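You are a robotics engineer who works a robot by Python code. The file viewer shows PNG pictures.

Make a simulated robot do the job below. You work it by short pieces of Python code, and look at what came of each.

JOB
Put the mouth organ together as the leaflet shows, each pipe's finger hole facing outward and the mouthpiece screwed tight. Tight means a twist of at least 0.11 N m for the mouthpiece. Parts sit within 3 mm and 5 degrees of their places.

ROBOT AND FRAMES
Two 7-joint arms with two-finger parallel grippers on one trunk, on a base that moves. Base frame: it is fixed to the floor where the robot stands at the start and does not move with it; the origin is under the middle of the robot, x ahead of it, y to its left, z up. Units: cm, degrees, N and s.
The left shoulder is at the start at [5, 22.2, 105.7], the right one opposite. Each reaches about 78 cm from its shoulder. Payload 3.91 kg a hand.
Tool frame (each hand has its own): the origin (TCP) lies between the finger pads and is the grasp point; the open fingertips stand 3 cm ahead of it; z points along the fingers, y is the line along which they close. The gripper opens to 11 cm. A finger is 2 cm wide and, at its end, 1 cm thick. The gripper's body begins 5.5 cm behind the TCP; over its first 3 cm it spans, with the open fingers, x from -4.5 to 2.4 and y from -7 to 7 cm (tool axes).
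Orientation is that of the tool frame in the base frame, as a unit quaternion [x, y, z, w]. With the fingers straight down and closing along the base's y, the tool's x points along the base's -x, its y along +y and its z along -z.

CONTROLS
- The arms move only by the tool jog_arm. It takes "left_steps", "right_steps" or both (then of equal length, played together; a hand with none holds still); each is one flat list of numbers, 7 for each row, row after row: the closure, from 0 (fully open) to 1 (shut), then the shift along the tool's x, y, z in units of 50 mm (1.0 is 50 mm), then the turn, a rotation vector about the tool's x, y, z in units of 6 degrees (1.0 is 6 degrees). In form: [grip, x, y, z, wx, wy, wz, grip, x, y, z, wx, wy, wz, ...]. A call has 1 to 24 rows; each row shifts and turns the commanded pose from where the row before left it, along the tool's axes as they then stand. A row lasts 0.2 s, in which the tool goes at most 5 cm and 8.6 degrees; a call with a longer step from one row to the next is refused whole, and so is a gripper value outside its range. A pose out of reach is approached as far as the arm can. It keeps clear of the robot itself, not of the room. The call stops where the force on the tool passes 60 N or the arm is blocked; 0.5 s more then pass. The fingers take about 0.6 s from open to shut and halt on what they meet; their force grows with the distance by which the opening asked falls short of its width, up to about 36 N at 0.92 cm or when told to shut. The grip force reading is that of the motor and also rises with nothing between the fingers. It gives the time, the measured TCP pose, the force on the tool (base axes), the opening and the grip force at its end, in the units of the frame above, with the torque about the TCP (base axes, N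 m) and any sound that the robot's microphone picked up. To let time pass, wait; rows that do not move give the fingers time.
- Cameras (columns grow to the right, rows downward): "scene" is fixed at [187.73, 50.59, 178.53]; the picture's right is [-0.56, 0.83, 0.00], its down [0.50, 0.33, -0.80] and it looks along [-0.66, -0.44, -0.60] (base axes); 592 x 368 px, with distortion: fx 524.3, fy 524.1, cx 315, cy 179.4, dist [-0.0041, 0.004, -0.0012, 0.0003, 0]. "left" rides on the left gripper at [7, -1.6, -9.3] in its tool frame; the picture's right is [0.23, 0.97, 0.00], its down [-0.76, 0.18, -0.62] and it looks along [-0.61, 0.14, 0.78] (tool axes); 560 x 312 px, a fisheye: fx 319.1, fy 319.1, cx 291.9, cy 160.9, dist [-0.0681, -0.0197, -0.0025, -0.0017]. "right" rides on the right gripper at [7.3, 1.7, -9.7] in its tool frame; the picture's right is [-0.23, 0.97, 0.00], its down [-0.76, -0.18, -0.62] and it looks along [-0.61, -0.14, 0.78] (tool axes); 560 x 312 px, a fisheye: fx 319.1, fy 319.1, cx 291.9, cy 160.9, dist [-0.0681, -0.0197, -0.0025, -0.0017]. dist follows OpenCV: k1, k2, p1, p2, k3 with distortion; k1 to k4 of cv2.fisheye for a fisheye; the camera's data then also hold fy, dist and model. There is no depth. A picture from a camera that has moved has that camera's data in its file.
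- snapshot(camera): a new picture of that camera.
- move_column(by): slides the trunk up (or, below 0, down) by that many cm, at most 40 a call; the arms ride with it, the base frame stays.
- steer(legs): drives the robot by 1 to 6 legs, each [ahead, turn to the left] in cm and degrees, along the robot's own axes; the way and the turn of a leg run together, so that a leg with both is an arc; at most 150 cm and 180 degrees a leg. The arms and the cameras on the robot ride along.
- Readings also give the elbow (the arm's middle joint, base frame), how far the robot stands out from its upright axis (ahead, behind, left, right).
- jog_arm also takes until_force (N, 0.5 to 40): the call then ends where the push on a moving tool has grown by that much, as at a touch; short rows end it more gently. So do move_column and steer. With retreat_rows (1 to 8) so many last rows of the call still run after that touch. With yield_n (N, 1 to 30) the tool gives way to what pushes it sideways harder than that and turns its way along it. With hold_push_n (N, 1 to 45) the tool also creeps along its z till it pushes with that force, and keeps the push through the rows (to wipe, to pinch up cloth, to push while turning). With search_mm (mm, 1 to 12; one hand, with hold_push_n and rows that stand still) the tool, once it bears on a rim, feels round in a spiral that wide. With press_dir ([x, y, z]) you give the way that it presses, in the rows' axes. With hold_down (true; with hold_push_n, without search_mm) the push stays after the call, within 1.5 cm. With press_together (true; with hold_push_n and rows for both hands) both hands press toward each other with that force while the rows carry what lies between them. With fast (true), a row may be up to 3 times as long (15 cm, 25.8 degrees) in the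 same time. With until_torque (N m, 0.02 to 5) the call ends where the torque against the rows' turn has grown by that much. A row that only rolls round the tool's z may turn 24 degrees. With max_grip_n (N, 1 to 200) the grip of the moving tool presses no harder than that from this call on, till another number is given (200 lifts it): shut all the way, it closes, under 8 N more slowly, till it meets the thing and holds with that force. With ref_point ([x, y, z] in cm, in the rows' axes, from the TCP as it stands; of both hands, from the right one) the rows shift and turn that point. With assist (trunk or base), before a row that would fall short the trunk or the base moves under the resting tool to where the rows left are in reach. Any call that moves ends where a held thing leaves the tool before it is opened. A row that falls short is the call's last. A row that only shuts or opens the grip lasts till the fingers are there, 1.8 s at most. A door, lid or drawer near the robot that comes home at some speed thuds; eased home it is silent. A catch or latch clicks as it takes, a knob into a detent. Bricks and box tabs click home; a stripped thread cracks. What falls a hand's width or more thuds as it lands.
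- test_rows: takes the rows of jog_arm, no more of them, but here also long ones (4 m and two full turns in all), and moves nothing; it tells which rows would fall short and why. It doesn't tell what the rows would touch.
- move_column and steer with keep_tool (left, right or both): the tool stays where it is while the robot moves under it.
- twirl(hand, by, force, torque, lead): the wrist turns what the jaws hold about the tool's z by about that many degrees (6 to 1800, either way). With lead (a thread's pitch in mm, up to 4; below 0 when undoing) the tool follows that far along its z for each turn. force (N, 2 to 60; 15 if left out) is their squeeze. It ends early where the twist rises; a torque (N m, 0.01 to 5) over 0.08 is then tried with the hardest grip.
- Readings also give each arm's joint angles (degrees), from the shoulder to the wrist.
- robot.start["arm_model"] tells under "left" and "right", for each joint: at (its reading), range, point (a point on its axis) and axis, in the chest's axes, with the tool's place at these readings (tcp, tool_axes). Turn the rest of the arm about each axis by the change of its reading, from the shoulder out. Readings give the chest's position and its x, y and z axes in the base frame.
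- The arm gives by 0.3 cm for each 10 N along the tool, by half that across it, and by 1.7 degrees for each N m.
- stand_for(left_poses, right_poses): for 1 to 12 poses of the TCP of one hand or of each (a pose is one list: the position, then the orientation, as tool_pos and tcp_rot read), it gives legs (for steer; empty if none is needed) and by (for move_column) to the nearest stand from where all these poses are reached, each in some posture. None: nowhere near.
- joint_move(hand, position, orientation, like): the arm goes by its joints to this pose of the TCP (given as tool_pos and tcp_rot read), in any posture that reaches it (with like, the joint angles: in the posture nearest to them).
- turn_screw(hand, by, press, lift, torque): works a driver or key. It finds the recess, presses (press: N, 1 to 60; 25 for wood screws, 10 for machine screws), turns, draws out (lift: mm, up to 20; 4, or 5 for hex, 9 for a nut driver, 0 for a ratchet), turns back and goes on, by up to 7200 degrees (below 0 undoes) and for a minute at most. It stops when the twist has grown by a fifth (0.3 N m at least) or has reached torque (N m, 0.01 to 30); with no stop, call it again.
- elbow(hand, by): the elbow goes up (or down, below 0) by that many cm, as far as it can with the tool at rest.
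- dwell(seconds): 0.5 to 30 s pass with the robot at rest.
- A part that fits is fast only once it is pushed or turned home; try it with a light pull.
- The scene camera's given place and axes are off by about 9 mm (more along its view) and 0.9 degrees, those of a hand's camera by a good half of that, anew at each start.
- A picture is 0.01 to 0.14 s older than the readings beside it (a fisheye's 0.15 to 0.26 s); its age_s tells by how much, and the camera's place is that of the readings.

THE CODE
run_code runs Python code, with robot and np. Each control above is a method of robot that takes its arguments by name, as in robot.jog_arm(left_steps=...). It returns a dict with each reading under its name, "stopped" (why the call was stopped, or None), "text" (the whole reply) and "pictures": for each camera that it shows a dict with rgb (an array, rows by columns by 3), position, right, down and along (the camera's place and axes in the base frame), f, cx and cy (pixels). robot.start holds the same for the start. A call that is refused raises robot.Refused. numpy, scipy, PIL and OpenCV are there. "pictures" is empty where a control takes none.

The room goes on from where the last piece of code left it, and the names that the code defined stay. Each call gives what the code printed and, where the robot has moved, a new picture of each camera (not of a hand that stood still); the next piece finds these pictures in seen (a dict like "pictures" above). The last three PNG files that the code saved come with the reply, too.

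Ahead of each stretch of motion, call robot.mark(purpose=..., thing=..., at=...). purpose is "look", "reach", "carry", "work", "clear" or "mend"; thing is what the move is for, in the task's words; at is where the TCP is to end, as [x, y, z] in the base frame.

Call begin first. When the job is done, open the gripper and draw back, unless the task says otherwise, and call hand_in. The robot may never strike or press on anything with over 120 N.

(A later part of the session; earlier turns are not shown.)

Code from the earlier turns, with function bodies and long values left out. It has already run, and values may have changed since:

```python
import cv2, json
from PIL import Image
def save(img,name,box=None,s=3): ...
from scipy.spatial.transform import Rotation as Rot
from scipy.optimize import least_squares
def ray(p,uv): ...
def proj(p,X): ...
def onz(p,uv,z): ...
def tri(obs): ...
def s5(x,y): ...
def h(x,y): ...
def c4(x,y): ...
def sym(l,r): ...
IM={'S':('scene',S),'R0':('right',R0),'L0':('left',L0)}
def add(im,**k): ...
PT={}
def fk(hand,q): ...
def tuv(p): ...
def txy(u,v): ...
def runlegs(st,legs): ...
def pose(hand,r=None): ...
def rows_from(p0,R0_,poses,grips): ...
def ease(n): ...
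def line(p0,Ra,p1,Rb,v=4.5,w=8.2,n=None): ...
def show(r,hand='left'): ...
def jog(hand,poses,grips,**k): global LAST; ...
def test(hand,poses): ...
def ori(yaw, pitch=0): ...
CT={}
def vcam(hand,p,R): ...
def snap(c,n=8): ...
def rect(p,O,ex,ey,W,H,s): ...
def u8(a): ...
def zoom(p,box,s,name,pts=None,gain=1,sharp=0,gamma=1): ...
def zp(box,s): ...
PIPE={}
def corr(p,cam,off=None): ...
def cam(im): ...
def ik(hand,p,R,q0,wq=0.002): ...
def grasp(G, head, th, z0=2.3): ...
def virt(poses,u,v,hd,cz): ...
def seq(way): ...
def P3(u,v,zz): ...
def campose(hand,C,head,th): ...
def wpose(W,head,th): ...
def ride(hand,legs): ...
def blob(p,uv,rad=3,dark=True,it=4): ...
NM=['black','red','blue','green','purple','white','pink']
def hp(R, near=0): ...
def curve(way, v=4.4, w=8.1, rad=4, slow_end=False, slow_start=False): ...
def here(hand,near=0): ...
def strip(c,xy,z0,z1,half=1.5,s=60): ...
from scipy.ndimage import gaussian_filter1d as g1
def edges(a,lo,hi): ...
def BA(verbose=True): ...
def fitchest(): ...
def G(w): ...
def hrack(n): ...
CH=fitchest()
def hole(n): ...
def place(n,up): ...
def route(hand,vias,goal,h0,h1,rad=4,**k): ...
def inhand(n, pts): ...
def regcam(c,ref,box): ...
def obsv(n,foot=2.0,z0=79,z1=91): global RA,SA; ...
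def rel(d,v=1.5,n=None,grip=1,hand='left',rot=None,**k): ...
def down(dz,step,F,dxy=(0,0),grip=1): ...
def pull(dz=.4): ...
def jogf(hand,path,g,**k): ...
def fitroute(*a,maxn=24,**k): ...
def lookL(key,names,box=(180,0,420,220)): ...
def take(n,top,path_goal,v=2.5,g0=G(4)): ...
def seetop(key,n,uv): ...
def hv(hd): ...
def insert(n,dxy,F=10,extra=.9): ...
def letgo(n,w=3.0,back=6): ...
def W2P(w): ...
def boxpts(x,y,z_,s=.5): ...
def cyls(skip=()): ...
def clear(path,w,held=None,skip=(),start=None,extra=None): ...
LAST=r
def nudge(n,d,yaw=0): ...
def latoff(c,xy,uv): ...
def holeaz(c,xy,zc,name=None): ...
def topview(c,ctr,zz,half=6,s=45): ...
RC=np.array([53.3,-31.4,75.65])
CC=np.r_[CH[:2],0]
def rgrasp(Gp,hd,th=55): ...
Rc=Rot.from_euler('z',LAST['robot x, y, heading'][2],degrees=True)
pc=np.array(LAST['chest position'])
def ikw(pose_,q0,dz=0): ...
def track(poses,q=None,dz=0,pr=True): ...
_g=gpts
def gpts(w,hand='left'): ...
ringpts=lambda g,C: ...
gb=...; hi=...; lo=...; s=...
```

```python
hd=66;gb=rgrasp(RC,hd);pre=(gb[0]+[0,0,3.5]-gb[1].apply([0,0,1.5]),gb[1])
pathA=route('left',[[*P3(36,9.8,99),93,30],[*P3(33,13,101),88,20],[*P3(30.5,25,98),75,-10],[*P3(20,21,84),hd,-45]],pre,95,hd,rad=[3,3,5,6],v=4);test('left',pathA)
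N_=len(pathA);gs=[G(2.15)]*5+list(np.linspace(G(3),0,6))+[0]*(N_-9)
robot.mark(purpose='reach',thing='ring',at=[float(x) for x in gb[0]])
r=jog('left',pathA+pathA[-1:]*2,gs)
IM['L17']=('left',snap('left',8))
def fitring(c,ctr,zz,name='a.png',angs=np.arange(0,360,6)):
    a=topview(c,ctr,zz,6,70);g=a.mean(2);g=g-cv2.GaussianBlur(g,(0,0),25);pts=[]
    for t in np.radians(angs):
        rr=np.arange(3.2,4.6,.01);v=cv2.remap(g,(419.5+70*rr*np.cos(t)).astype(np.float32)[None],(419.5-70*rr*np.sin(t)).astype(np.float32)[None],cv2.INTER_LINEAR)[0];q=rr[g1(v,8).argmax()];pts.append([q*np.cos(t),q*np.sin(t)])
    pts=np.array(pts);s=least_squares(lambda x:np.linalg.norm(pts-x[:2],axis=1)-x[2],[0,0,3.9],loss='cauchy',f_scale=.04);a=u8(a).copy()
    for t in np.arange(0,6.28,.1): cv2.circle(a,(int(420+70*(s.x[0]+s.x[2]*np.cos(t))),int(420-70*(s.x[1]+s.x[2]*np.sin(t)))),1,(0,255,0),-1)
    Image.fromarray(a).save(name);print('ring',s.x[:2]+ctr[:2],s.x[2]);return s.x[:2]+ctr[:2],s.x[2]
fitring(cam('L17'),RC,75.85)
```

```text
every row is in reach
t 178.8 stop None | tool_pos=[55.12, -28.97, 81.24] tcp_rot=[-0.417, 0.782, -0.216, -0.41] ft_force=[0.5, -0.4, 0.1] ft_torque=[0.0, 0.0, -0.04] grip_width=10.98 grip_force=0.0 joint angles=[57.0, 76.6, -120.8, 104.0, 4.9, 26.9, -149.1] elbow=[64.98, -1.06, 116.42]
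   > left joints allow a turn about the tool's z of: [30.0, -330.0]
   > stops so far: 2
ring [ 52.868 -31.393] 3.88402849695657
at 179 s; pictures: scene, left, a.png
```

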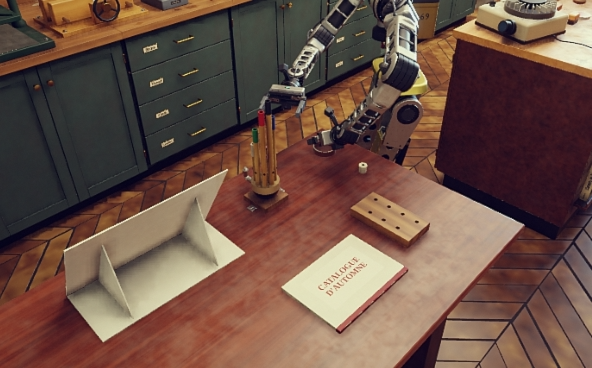

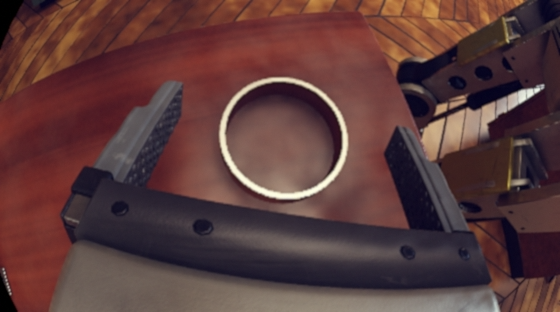

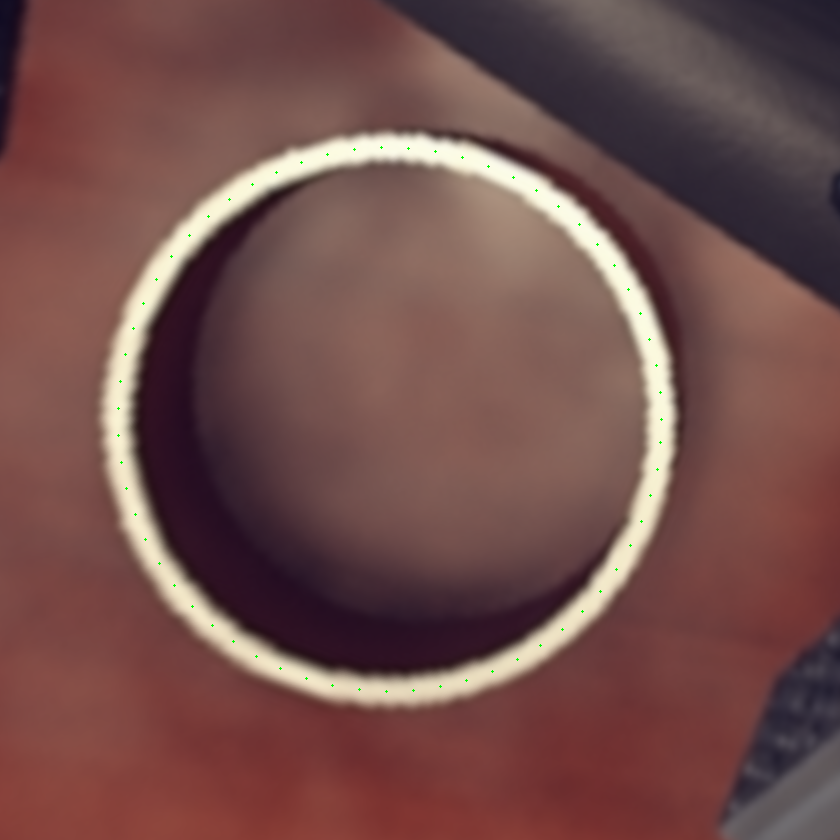

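```python
RC=np.array([52.87,-31.39,75.55]);gb=rgrasp(RC,hd)
p,R=pose('left');path=line(p,R,*gb,v=2)
r=jog('left',path+path[-1:]*2,[0]*(len(path)-1)+[G(10),1,1])
RG=pose('left');IM['L18']=('left',snap('left',8))
c=cam('L18');xy,rad=fitring(c,RC,75.85)
```

```text
t 180.7 stop None | tool_pos=[53.78, -29.87, 76.74] tcp_rot=[-0.417, 0.784, -0.215, -0.407] ft_force=[0.0, -0.9, 0.2] ft_torque=[-0.04, -0.03, -0.01] grip_width=7.87 grip_force=36.0 joint angles=[46.5, 68.9, -114.5, 96.7, 12.6, 26.0, -157.7] elbow=[64.99, -3.26, 113.24]
   > left joints allow a turn about the tool's z of: [70.0, -350.0]
   > stops so far: 2
ring [ 52.675 -31.449] 3.873278024133937
at 181 s; pictures: scene, left, a.png
```

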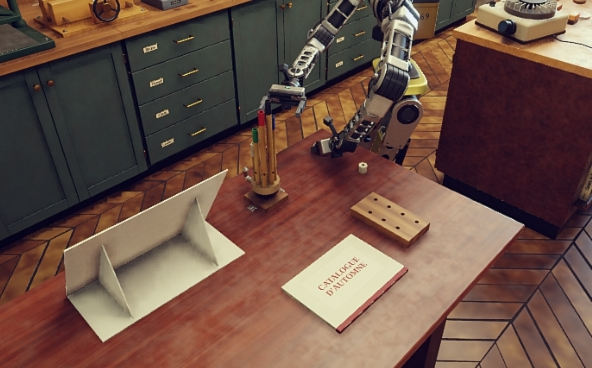

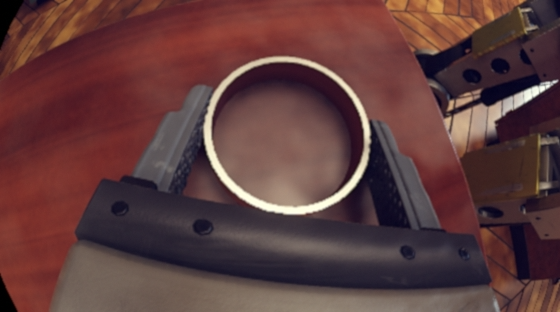

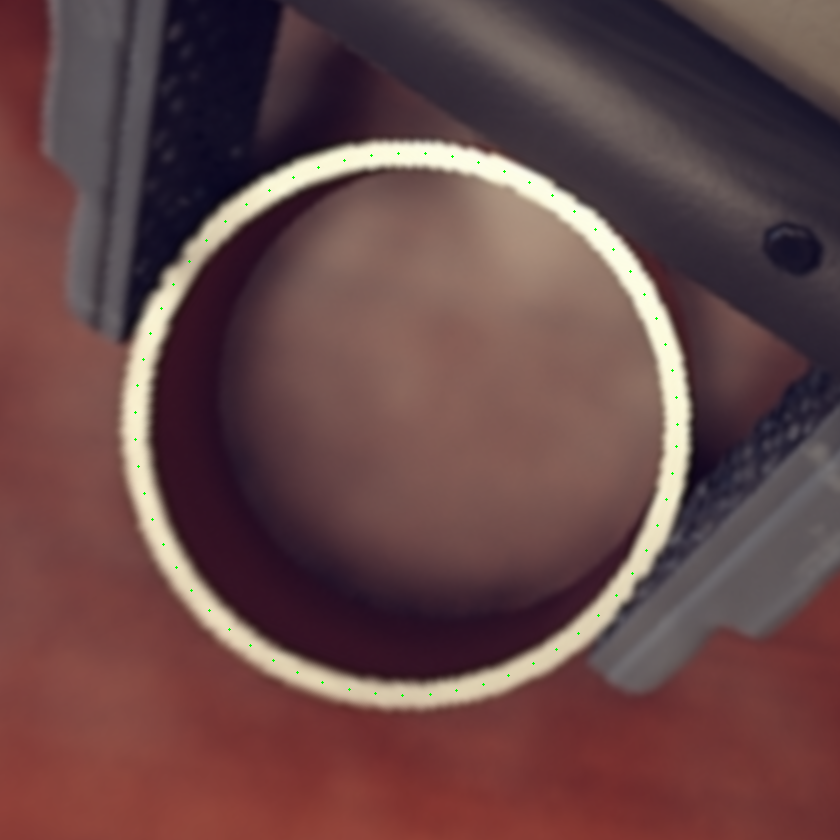

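```python
RT=RG[1].inv().apply(np.r_[xy,75.85]-RG[0]);print(RT,hp(RG[1],66))
def ringpose(xy,ztop,hd):
    R=ori(hd-9.9,-55);return np.r_[xy[:2],ztop]-R.apply(RT),R
HR=115;hi=ringpose(CH[:2],112.7,HR);lo=ringpose(CH[:2],83.7,HR)
p,R=pose('left')
path=route('left',[[*(p+[0,0,4]),hd,-55],[*P3(26,23,86),hd+5,-55],[*P3(34,27,103),90,-55],[*P3(36,25,116),105,-55],[*(hi[0]+[0,0,1.8]),HR,-55]],hi,hd,HR,rad=[2,6,6,3,1.5],v=3.8);print(len(path));test('left',path+[lo])
if clear(path,8.0,extra=ringpts(RG,xy))>.6:
    robot.mark(purpose='carry',thing='ring',at=[float(x) for x in lo[0]])
    r=jog('left',path+path[-1:]*2,1)
def ringview(name='a.png',gamma=.7):
    global LC
    LC=corr(snap('left',8),'left');p,R=pose('left');C=p+R.apply(RT);print('ring top (reading)',C,'off',C[:2]-CH[:2],'hp',np.round(hp(R,115),2),'roll',np.degrees(R.apply([0,1,0])[2]).round(2))
    zoom(LC,(180,30,400,230),5,name,pts=proj(LC,[np.r_[hole(k)[:2],PIPE[k][2]+4.8] for k in NM]+[C+3.875*np.array([np.cos(t),np.sin(t),0]) for t in np.arange(0,6.28,.2)]),gamma=gamma);return C
C=ringview()
```

```text
[0.384 0.03  2.088] (np.float64(65.8471149902852), np.float64(-54.80016309125687))
19
every row is in reach
clear [(('extra', 'table'), (0.5, 0)), (('fing', 'table'), (0.83, 0)), (('extra', 'black'), (0.95, 18)), (('body', 'table'), (2.86, 0)), (('fing', 'black'), (3.08, 18)), (('extra', 'red'), (3.89, 18))]
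ring top (reading) [ 52.675 -31.449  75.85 ] off [-34.479   0.116] hp [ 65.85 -54.8 ] roll 0.13
at 181 s; pictures: scene, a.png
```

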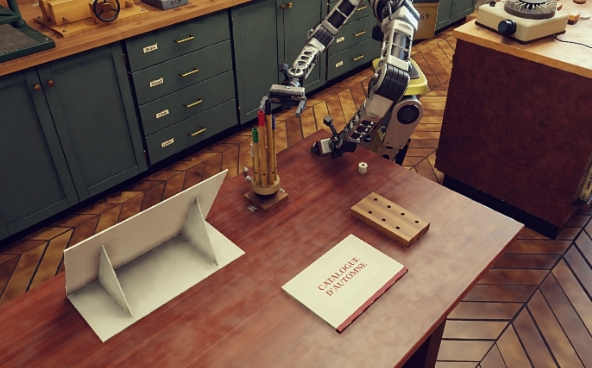

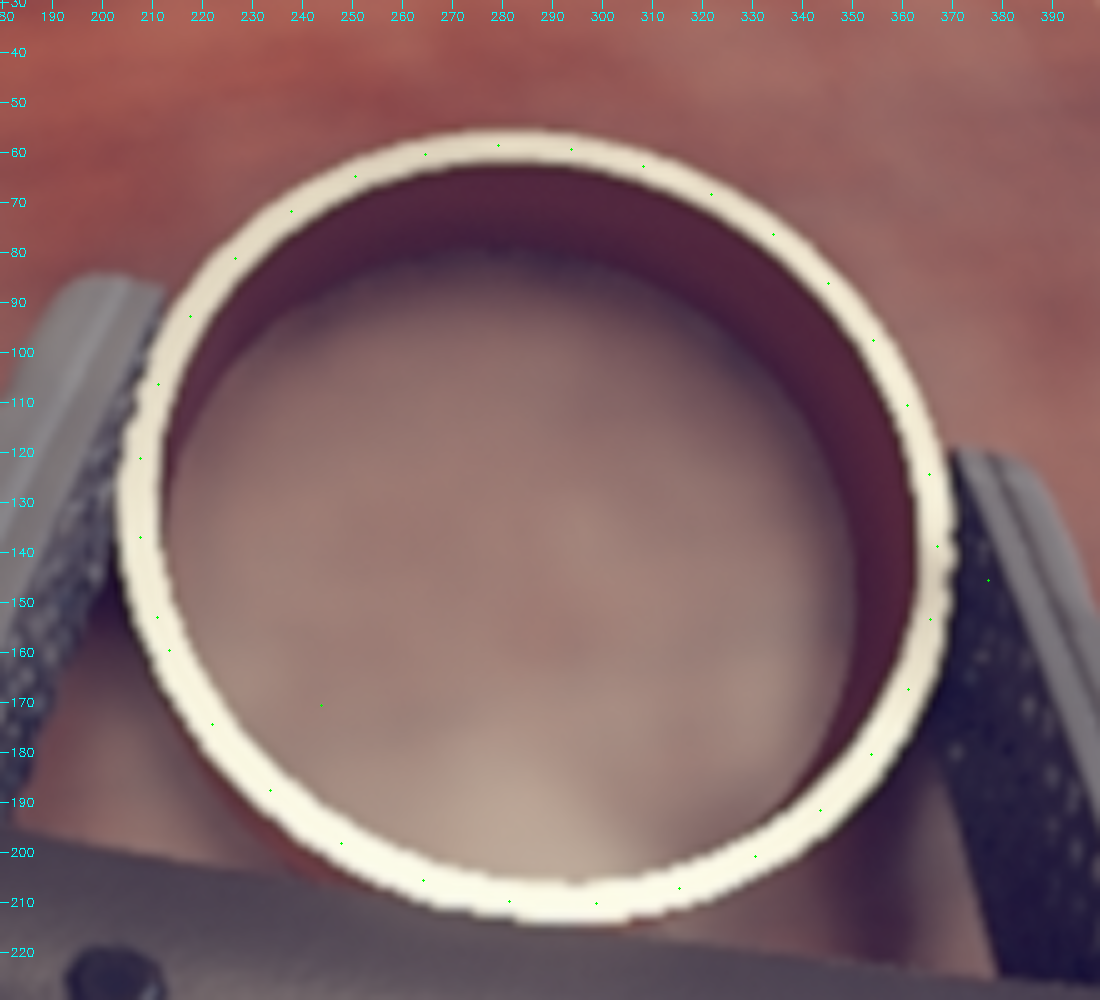

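```python
robot.mark(purpose='carry',thing='ring',at=[float(x) for x in lo[0]])
r=jog('left',path+path[-1:]*2,1)
C=ringview()
```

```text
t 185.0 stop None | tool_pos=[86.57, -29.58, 113.65] tcp_rot=[0.702, -0.54, 0.368, 0.284] ft_force=[0.1, -0.5, -0.8] ft_torque=[0.06, -0.01, -0.01] grip_width=7.87 grip_force=36.3 joint angles=[64.9, 94.8, -62.9, 90.8, -54.7, 45.2, -41.7] elbow=[61.19, 5.02, 123.55]
   > left joints allow a turn about the tool's z of: [130.0, -210.0]
   > stops so far: 2
ring top (reading) [ 87.036 -31.46  112.78 ] off [-0.118  0.106] hp [114.72 -55.39] roll 0.07
at 185 s; pictures: scene, left, a.png
```

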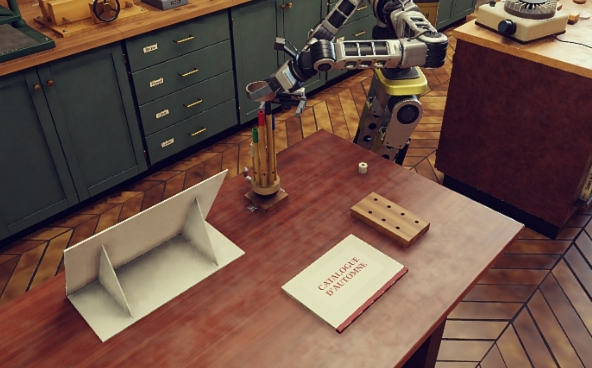

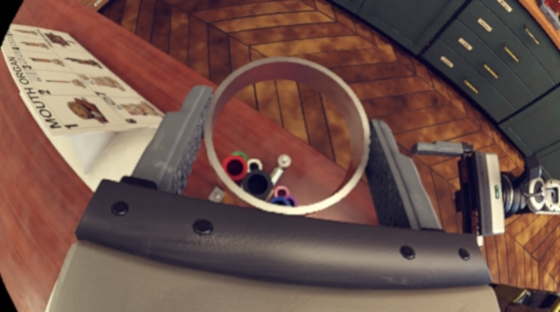

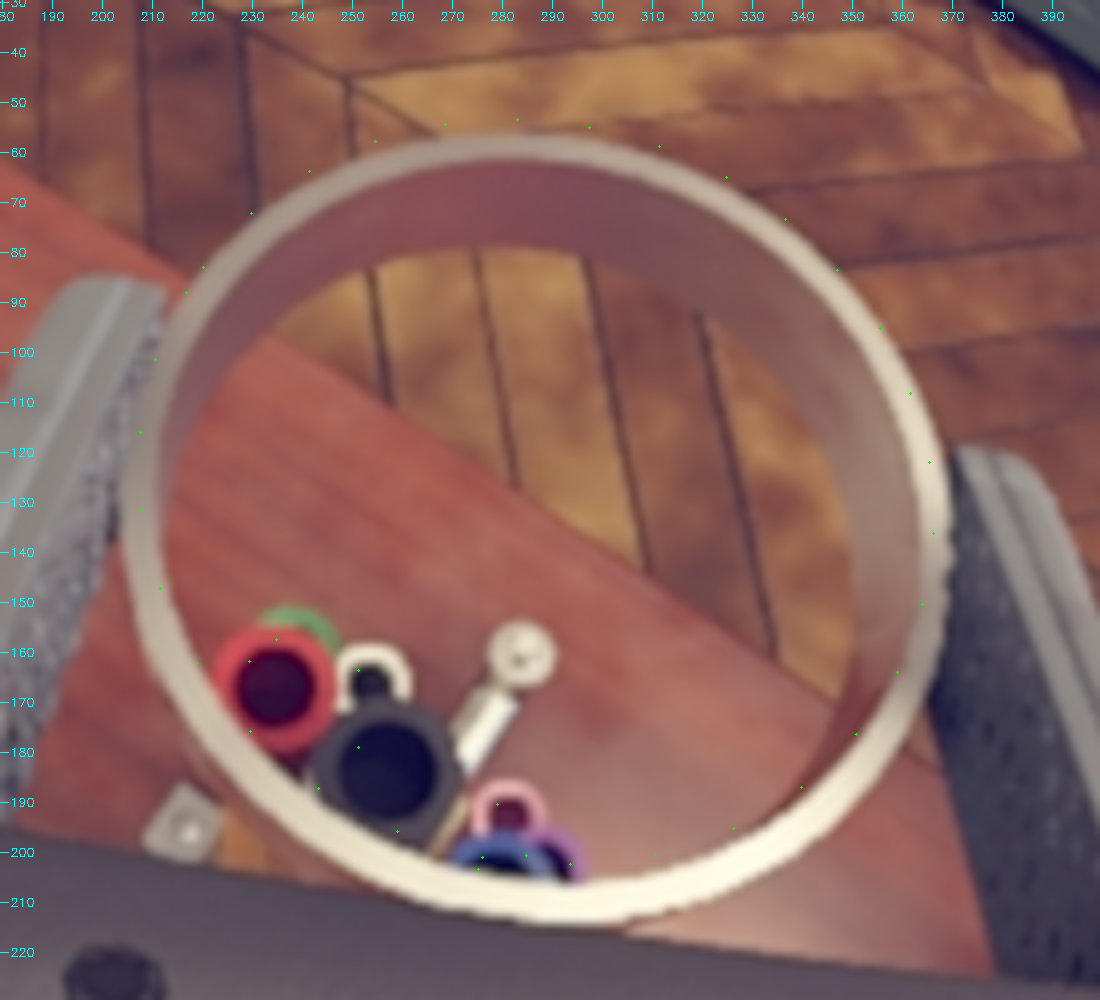

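```python
c18=cam('L18');M18=np.array([c18[k] for k in('right','down','along')]);RCAM=M18@(np.r_[xy,75.85]-c18['position']);RN=M18@[0,0,1]
def top_(k): return np.r_[hole(k)[:2],PIPE[k][2]+4.82]
def ringoff(c,obs,rs=.25):
    def f(o):
        cc=corr(c,None,o);return np.r_[np.concatenate([proj(cc,X)-uv for X,uv in obs])/.7,o/[.4,.4,.3,rs,rs,rs]]
    s=least_squares(f,np.zeros(6));cc=corr(c,None,s.x);M=np.array([cc[k] for k in('right','down','along')])
    C=cc['position']+RCAM@M;print('fit',s.x.round(2),'res',s.fun[:-6].round(1),'\nring top',C,'off',C[:2]-CH[:2],'tilt',np.degrees(RN@M)[:2]);return C,cc
zq=zp((180,30),5)
p,R=pose('left');raw=robot.snapshot(camera='left')['pictures']['left'];print(R.inv().apply(raw['position']-p),CT['left']['position'],RG[1].inv().apply(IM['L18'][1]['position']-RG[0]))
C,cc=ringoff(LC,[(top_('black'),zq(387,772)),(top_('red'),zq(274,688)),(top_('white'),zq(371,684)),(top_('pink'),zq(509,817))])
print('neck',onz(cc,zq(523,654),80.8))
for X in(hole('black'),): print(tri([(cc,zq(523,654)),(cam('R9'),zp((200,50),6)(1115,484))]))
```

```text
[ 7.021 -1.622 -9.461] [ 7.083 -1.486 -9.31 ] [ 7.245 -1.722 -9.201]
fit [-0.3  -0.28 -0.15  0.05  0.05  0.03] res [-0.1  0.6 -0.3 -0.9  0.3  0.2  0.1  0. ] 
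ring top [ 87.273 -31.252 112.911] off [0.12  0.313] tilt [-0.208  0.593]
neck [ 85.591 -40.603  80.8  ]
(array([ 85.62, -40.62,  80.91]), [array([ 0. , -0.4]), array([-0.5,  0.2])])
at 185 s; pictures: none, as the robot has not moved
```

```python
def ringdown(dxy,dz,tilt=(0,0),F=3.5,step=1.0):
    p,R=pose('left');Cc=p+R.apply(RT);Q=Rot.from_rotvec(np.radians([tilt[1],-tilt[0],0]))
    p1=Cc+np.r_[dxy,-.1]+Q.apply(p-Cc);R1=Q*R;k=int(np.ceil(dz/step))
    path=[(p1,R1)]+[(p1-[0,0,(dz-.1)*(i+1)/k],R1) for i in range(k)]
    return jog('left',path+path[-1:]*2,1,until_force=F)
r=ringdown([-.12,-.27],8.6,(-.15,.5))
C=ringview()
```

```text
t 189.2 stop None | tool_pos=[86.51, -29.79, 105.07] tcp_rot=[0.704, -0.542, 0.366, 0.278] ft_force=[0.6, 0.2, -0.2] ft_torque=[0.0, -0.02, -0.01] grip_width=7.87 grip_force=36.2 joint angles=[58.1, 93.0, -71.2, 90.1, -45.1, 33.3, -55.2] elbow=[61.84, 4.61, 122.69]
   > left joints allow a turn about the tool's z of: [120.0, -220.0]
   > stops so far: 2
ring top (reading) [ 86.984 -31.657 104.177] off [-0.17  -0.091] hp [114.87 -54.71] roll -0.3
at 189 s; pictures: scene, left, a.png
```

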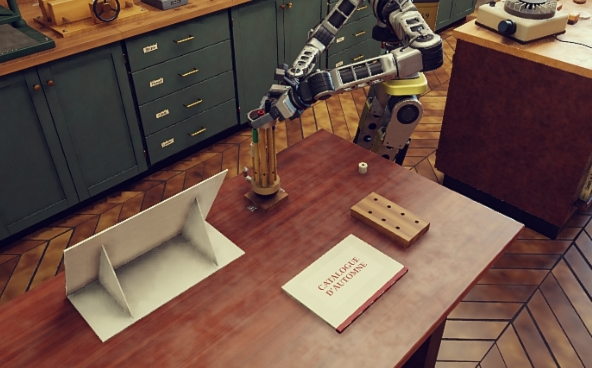

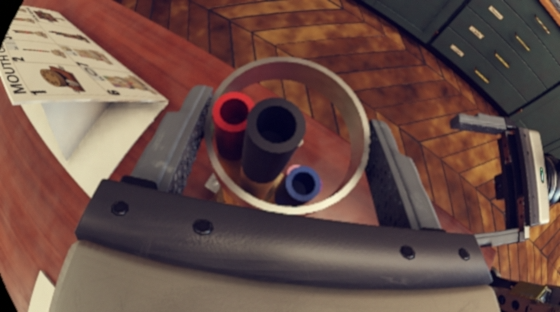

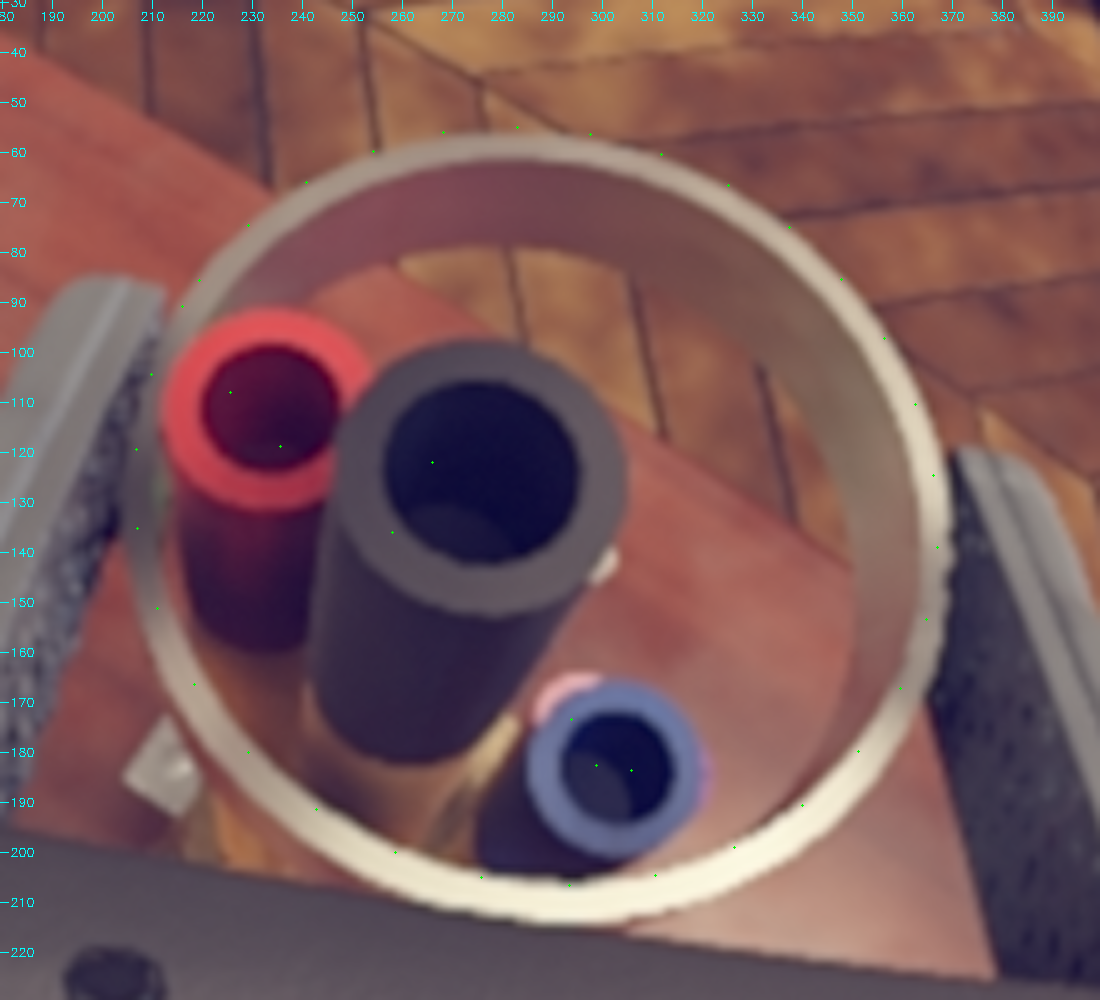

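```python
TAB=onz(cc,zq(186,824),74.05);print(TAB,PT['tab'])
C,cc=ringoff(LC,[(top_('black'),zq(482,472)),(top_('red'),zq(271,408)),(top_('blue'),zq(617,768)),(TAB,zq(168,766))])
for k,uv in[('black',zq(482,472)),('red',zq(271,408)),('blue',zq(617,768))]: X=onz(cc,uv,top_(k)[2]);print(k,X-top_(k),np.linalg.norm(X[:2]-C[:2]))
```

```text
[ 93.353 -32.593  74.05 ] [ 93.27  -32.528  74.111]
fit [-0.3   0.   -0.37  0.26  0.32  0.02] res [-0.1  0.7 -0.6 -1.   0.5  0.   0.8 -0.3] 
ring top [ 87.129 -31.385 104.399] off [-0.025  0.181] tilt [-0.197  0.118]
black [ 0.004 -0.015  0.   ] 2.6078857630133725
red [-0.027  0.02   0.   ] 2.7033833461886534
blue [0.017 0.006 0.   ] 2.6304559295597487
at 189 s; pictures: none, as the robot has not moved
```

```python
r=ringdown([.01,-.25],9.3)
C=ringview('b.png')
def obsring(z0=79,z1=96):
    global RA,SA
    RA,sh=regcam(snap('right',8),cam('R9'),(262,150,400,202));SA=corr(snap('scene',8),'scene');ims=[]
    for c in(RA,SA):
        a,e,d,D=strip(c,CH,z0,z1,6,55);a=u8(255*(a.clip(0)/255)**.8).copy();print('e',e[:2],'d',d)
        for zz in np.arange(z0,z1+.1,1):
            for x in(-4.05,0,4.05): cv2.circle(a,(int(330+55*x),int((z1-zz)*55)),2,(0,255,0),-1)
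        ims.append(a)
    Image.fromarray(np.hstack(ims)).save('a.png')
obsring()
```

```text
t 193.7 stop None | tool_pos=[86.27, -30.26, 95.84] tcp_rot=[0.704, -0.541, 0.366, 0.277] ft_force=[-0.4, 0.9, -0.6] ft_torque=[-0.01, 0.01, -0.04] grip_width=7.87 grip_force=35.8 joint angles=[49.3, 86.1, -76.4, 83.5, -25.5, 24.9, -78.9] elbow=[63.1, 2.34, 120.02]
   > left joints allow a turn about the tool's z of: [90.0, -250.0]
   > stops so far: 2
ring top (reading) [ 86.748 -32.125  94.946] off [-0.406 -0.56 ] hp [115.   -54.68] roll -0.34
e [ 0.424 -0.905] d [0.905 0.424]
e [-0.637  0.771] d [-0.771 -0.637]
at 194 s; pictures: scene, left, b.png, a.png
```

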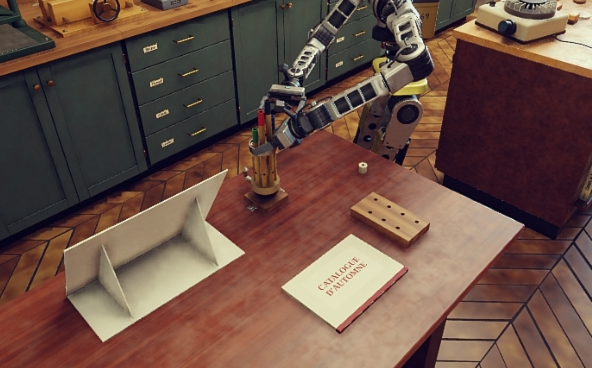

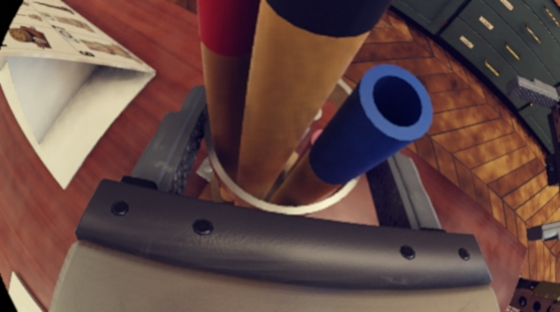

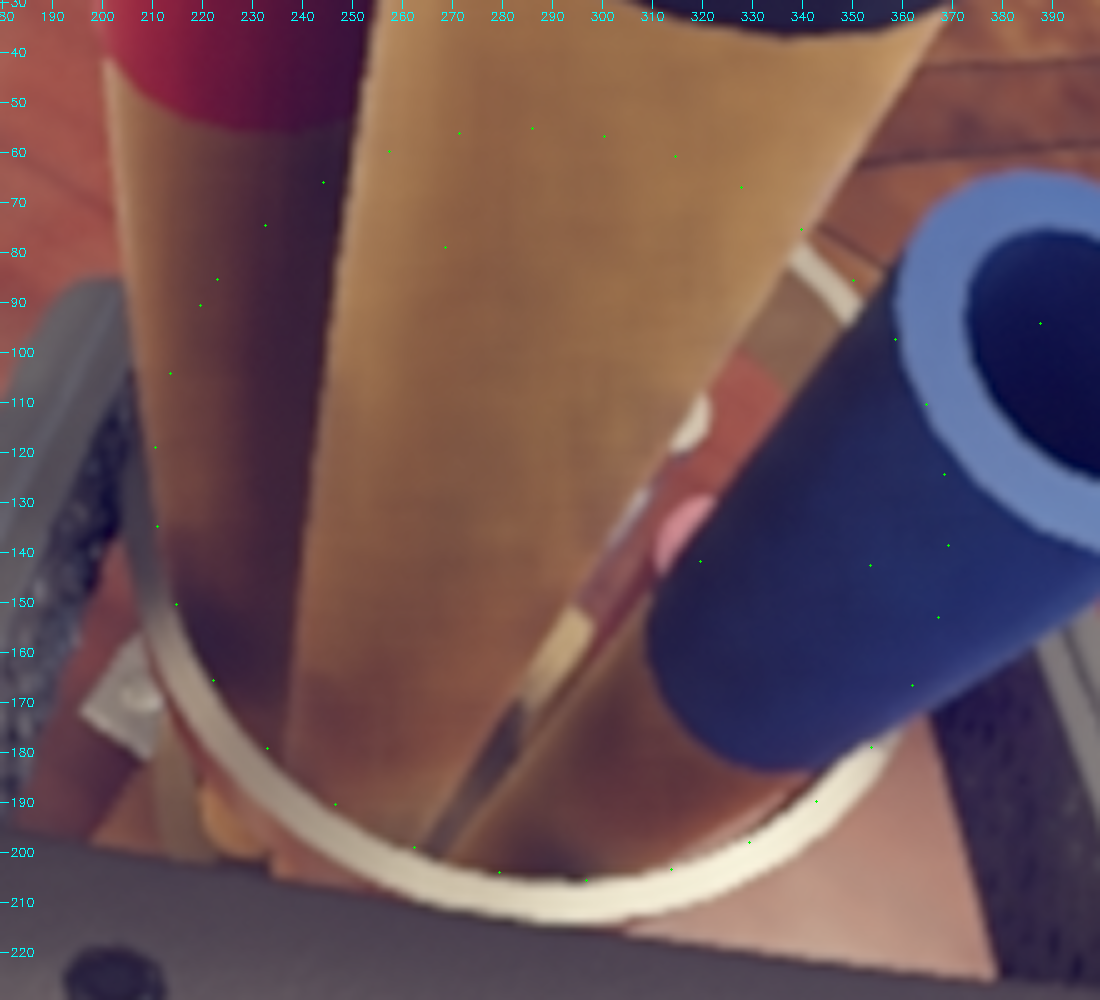

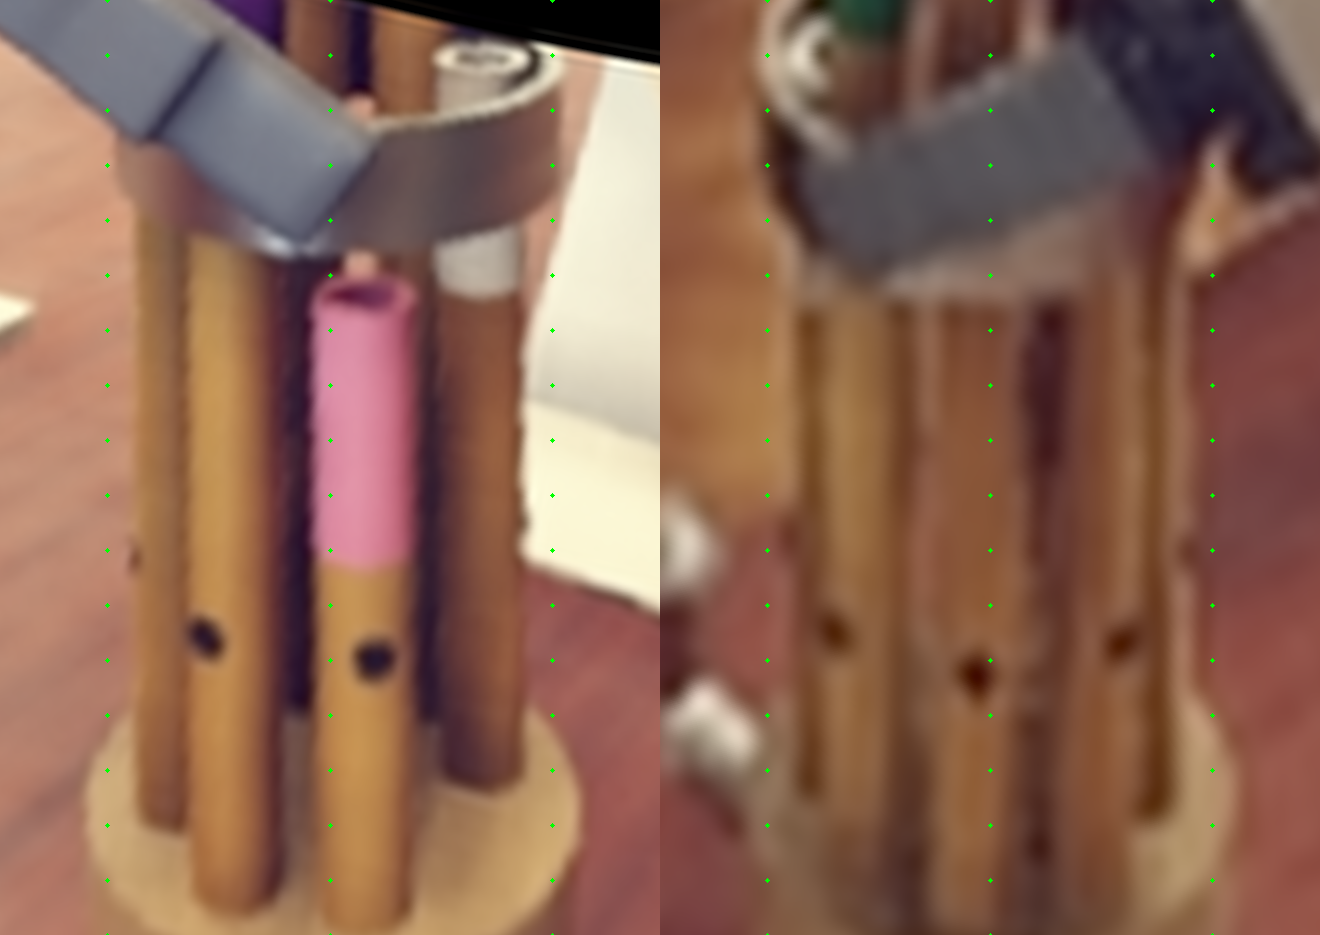

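```python
C,cc=ringoff(LC,[(top_('blue'),(396,100.5)),(TAB,zq(141,693))])
r=ringdown([.04,.1],7.5)
C=ringview('b.png');obsring(78,95)
```

```text
fit [-0.17 -0.11 -0.06  0.   -0.06 -0.  ] res [ 0.  -0.  -0.1  0. ] 
ring top [ 86.998 -31.881  94.97 ] off [-0.156 -0.316] tilt [-0.439 -0.148]
t 197.6 stop None | tool_pos=[86.27, -29.89, 88.38] tcp_rot=[0.704, -0.542, 0.366, 0.278] ft_force=[0.0, 0.0, 0.0] ft_torque=[0.02, -0.01, 0.02] grip_width=7.87 grip_force=35.5 joint angles=[37.7, 77.8, -72.6, 73.6, -9.1, 24.7, -99.4] elbow=[64.35, -0.17, 115.87]
   > left joints allow a turn about the tool's z of: [100.0, -300.0]
   > stops so far: 2
ring top (reading) [ 86.744 -31.757  87.487] off [-0.41  -0.191] hp [114.87 -54.71] roll -0.3
e [ 0.424 -0.905] d [0.905 0.424]
e [-0.637  0.771] d [-0.771 -0.637]
at 198 s; pictures: scene, left, b.png, a.png
```

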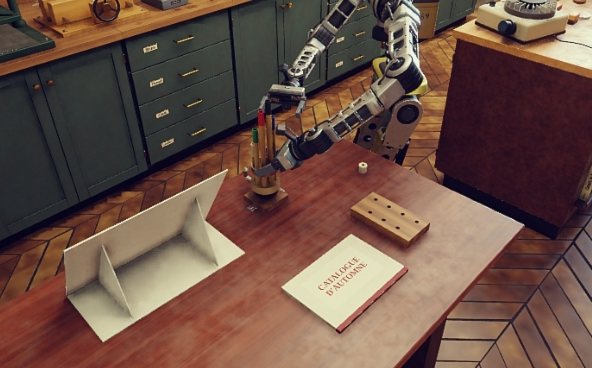

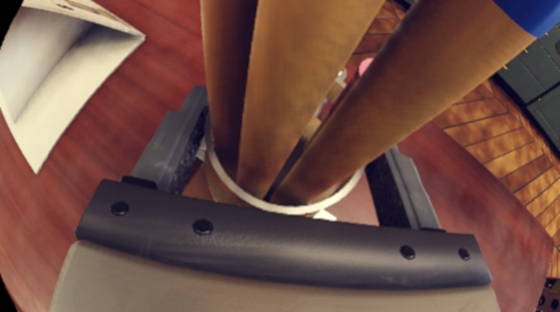

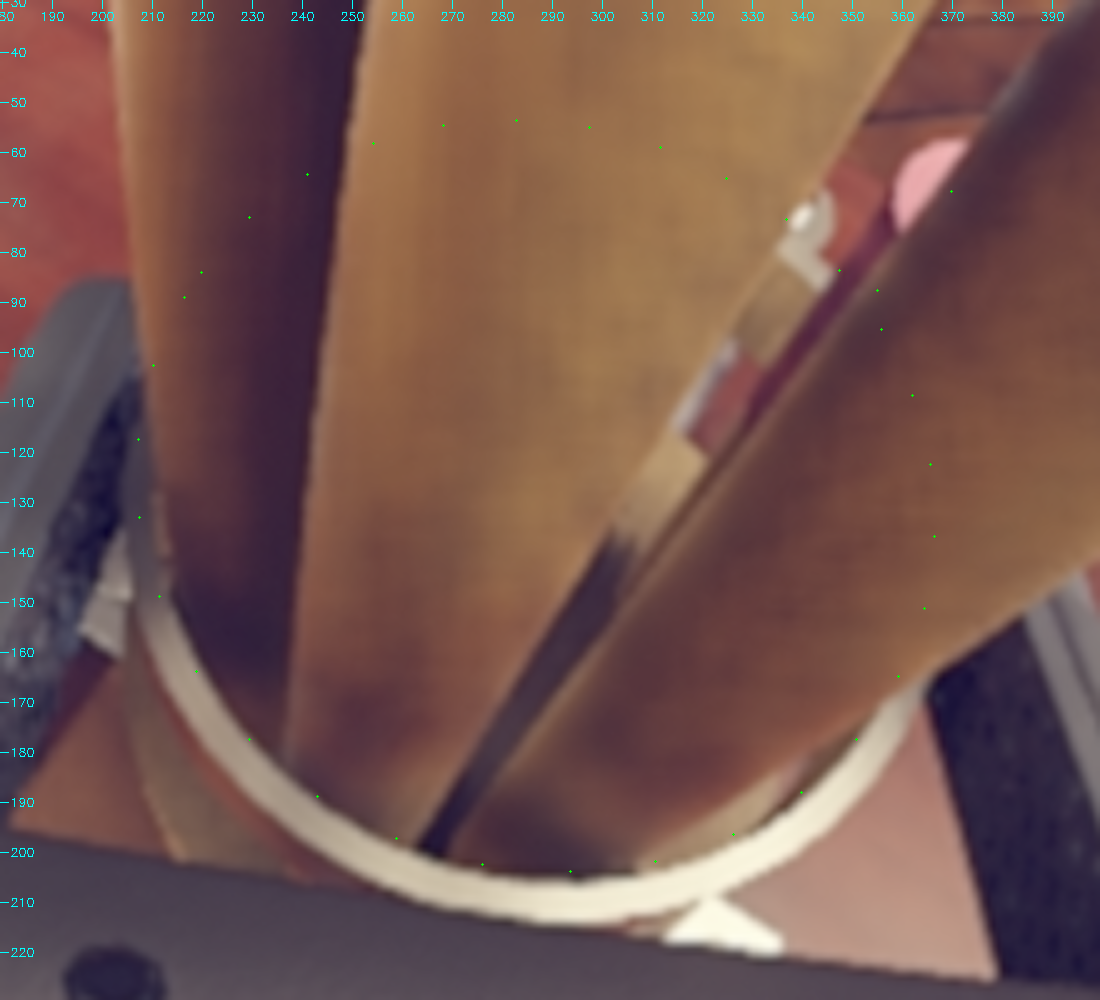

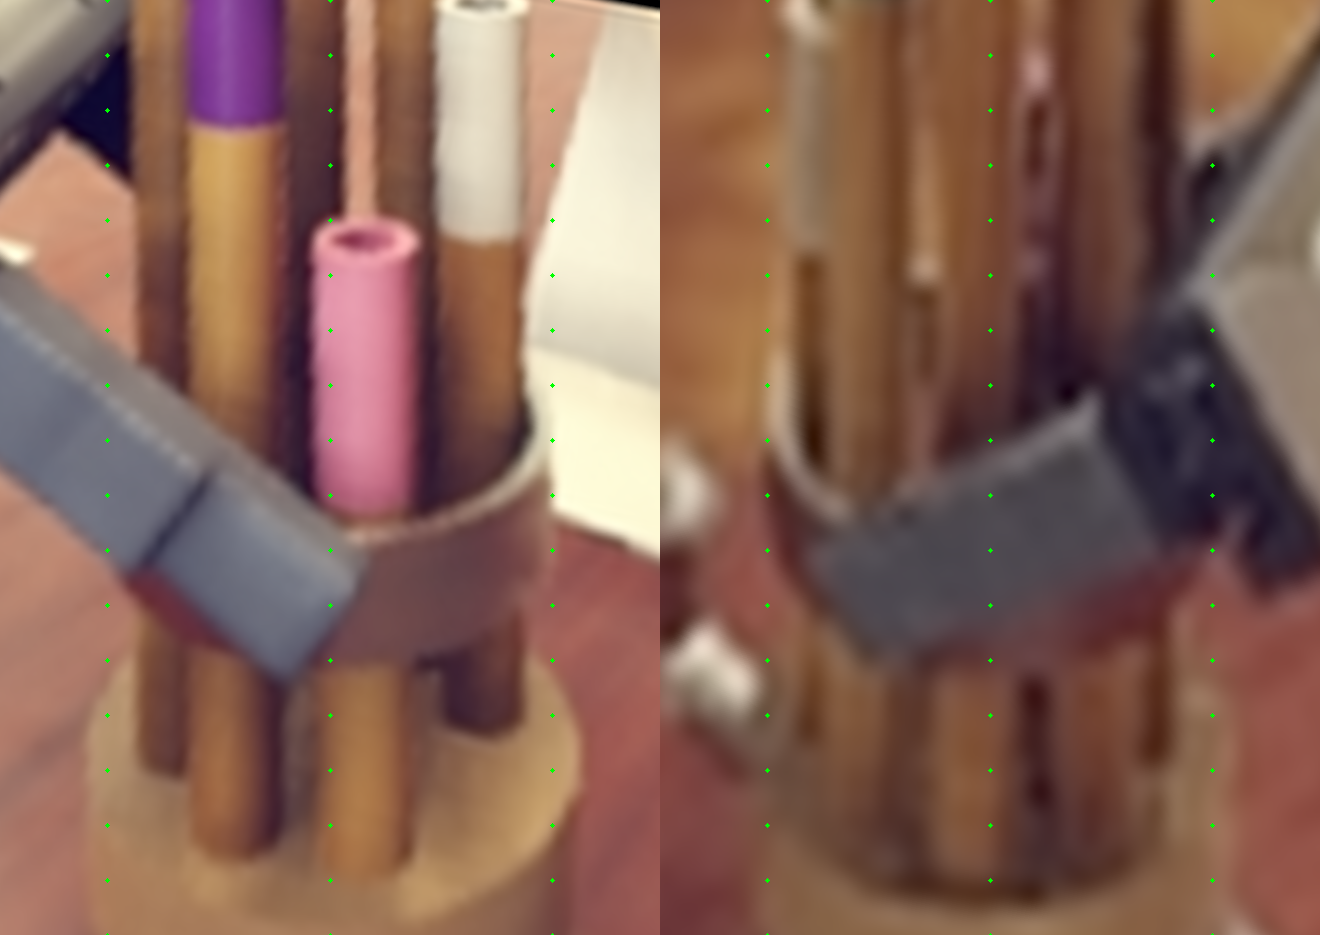

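```python
robot.mark(purpose='work',thing='ring',at=[float(x) for x in lo[0]])
r=ringdown([.13,-.02],4.9,F=10,step=.4)
C=ringview('b.png');obsring(77,94)
```

```text
t 200.9 stop stopped in row 14 (left hand): the force on the tool changed by as much as was asked; the commanded pose now lies on the row's line, as far along as the tool got | tool_pos=[86.66, -29.95, 84.66] tcp_rot=[0.703, -0.54, 0.367, 0.282] ft_force=[0.5, 0.3, 3.2] ft_torque=[0.04, -0.03, -0.02] grip_width=7.87 grip_force=36.1 joint angles=[35.7, 71.9, -73.5, 65.3, -1.5, 27.4, -108.5] elbow=[64.25, -1.82, 113.29]
   > left joints allow a turn about the tool's z of: [90.0, -310.0]
   > stops so far: 2
   > stopped in row 14 (left hand): the force on the tool changed by as much as was asked; the commanded pose now lies on the row's line, as far along as the tool got
ring top (reading) [ 87.129 -31.825  83.781] off [-0.024 -0.259] hp [114.84 -55.14] roll 0.01
e [ 0.424 -0.905] d [0.905 0.424]
e [-0.637  0.771] d [-0.771 -0.637]
at 201 s; pictures: scene, left, b.png, a.png
```

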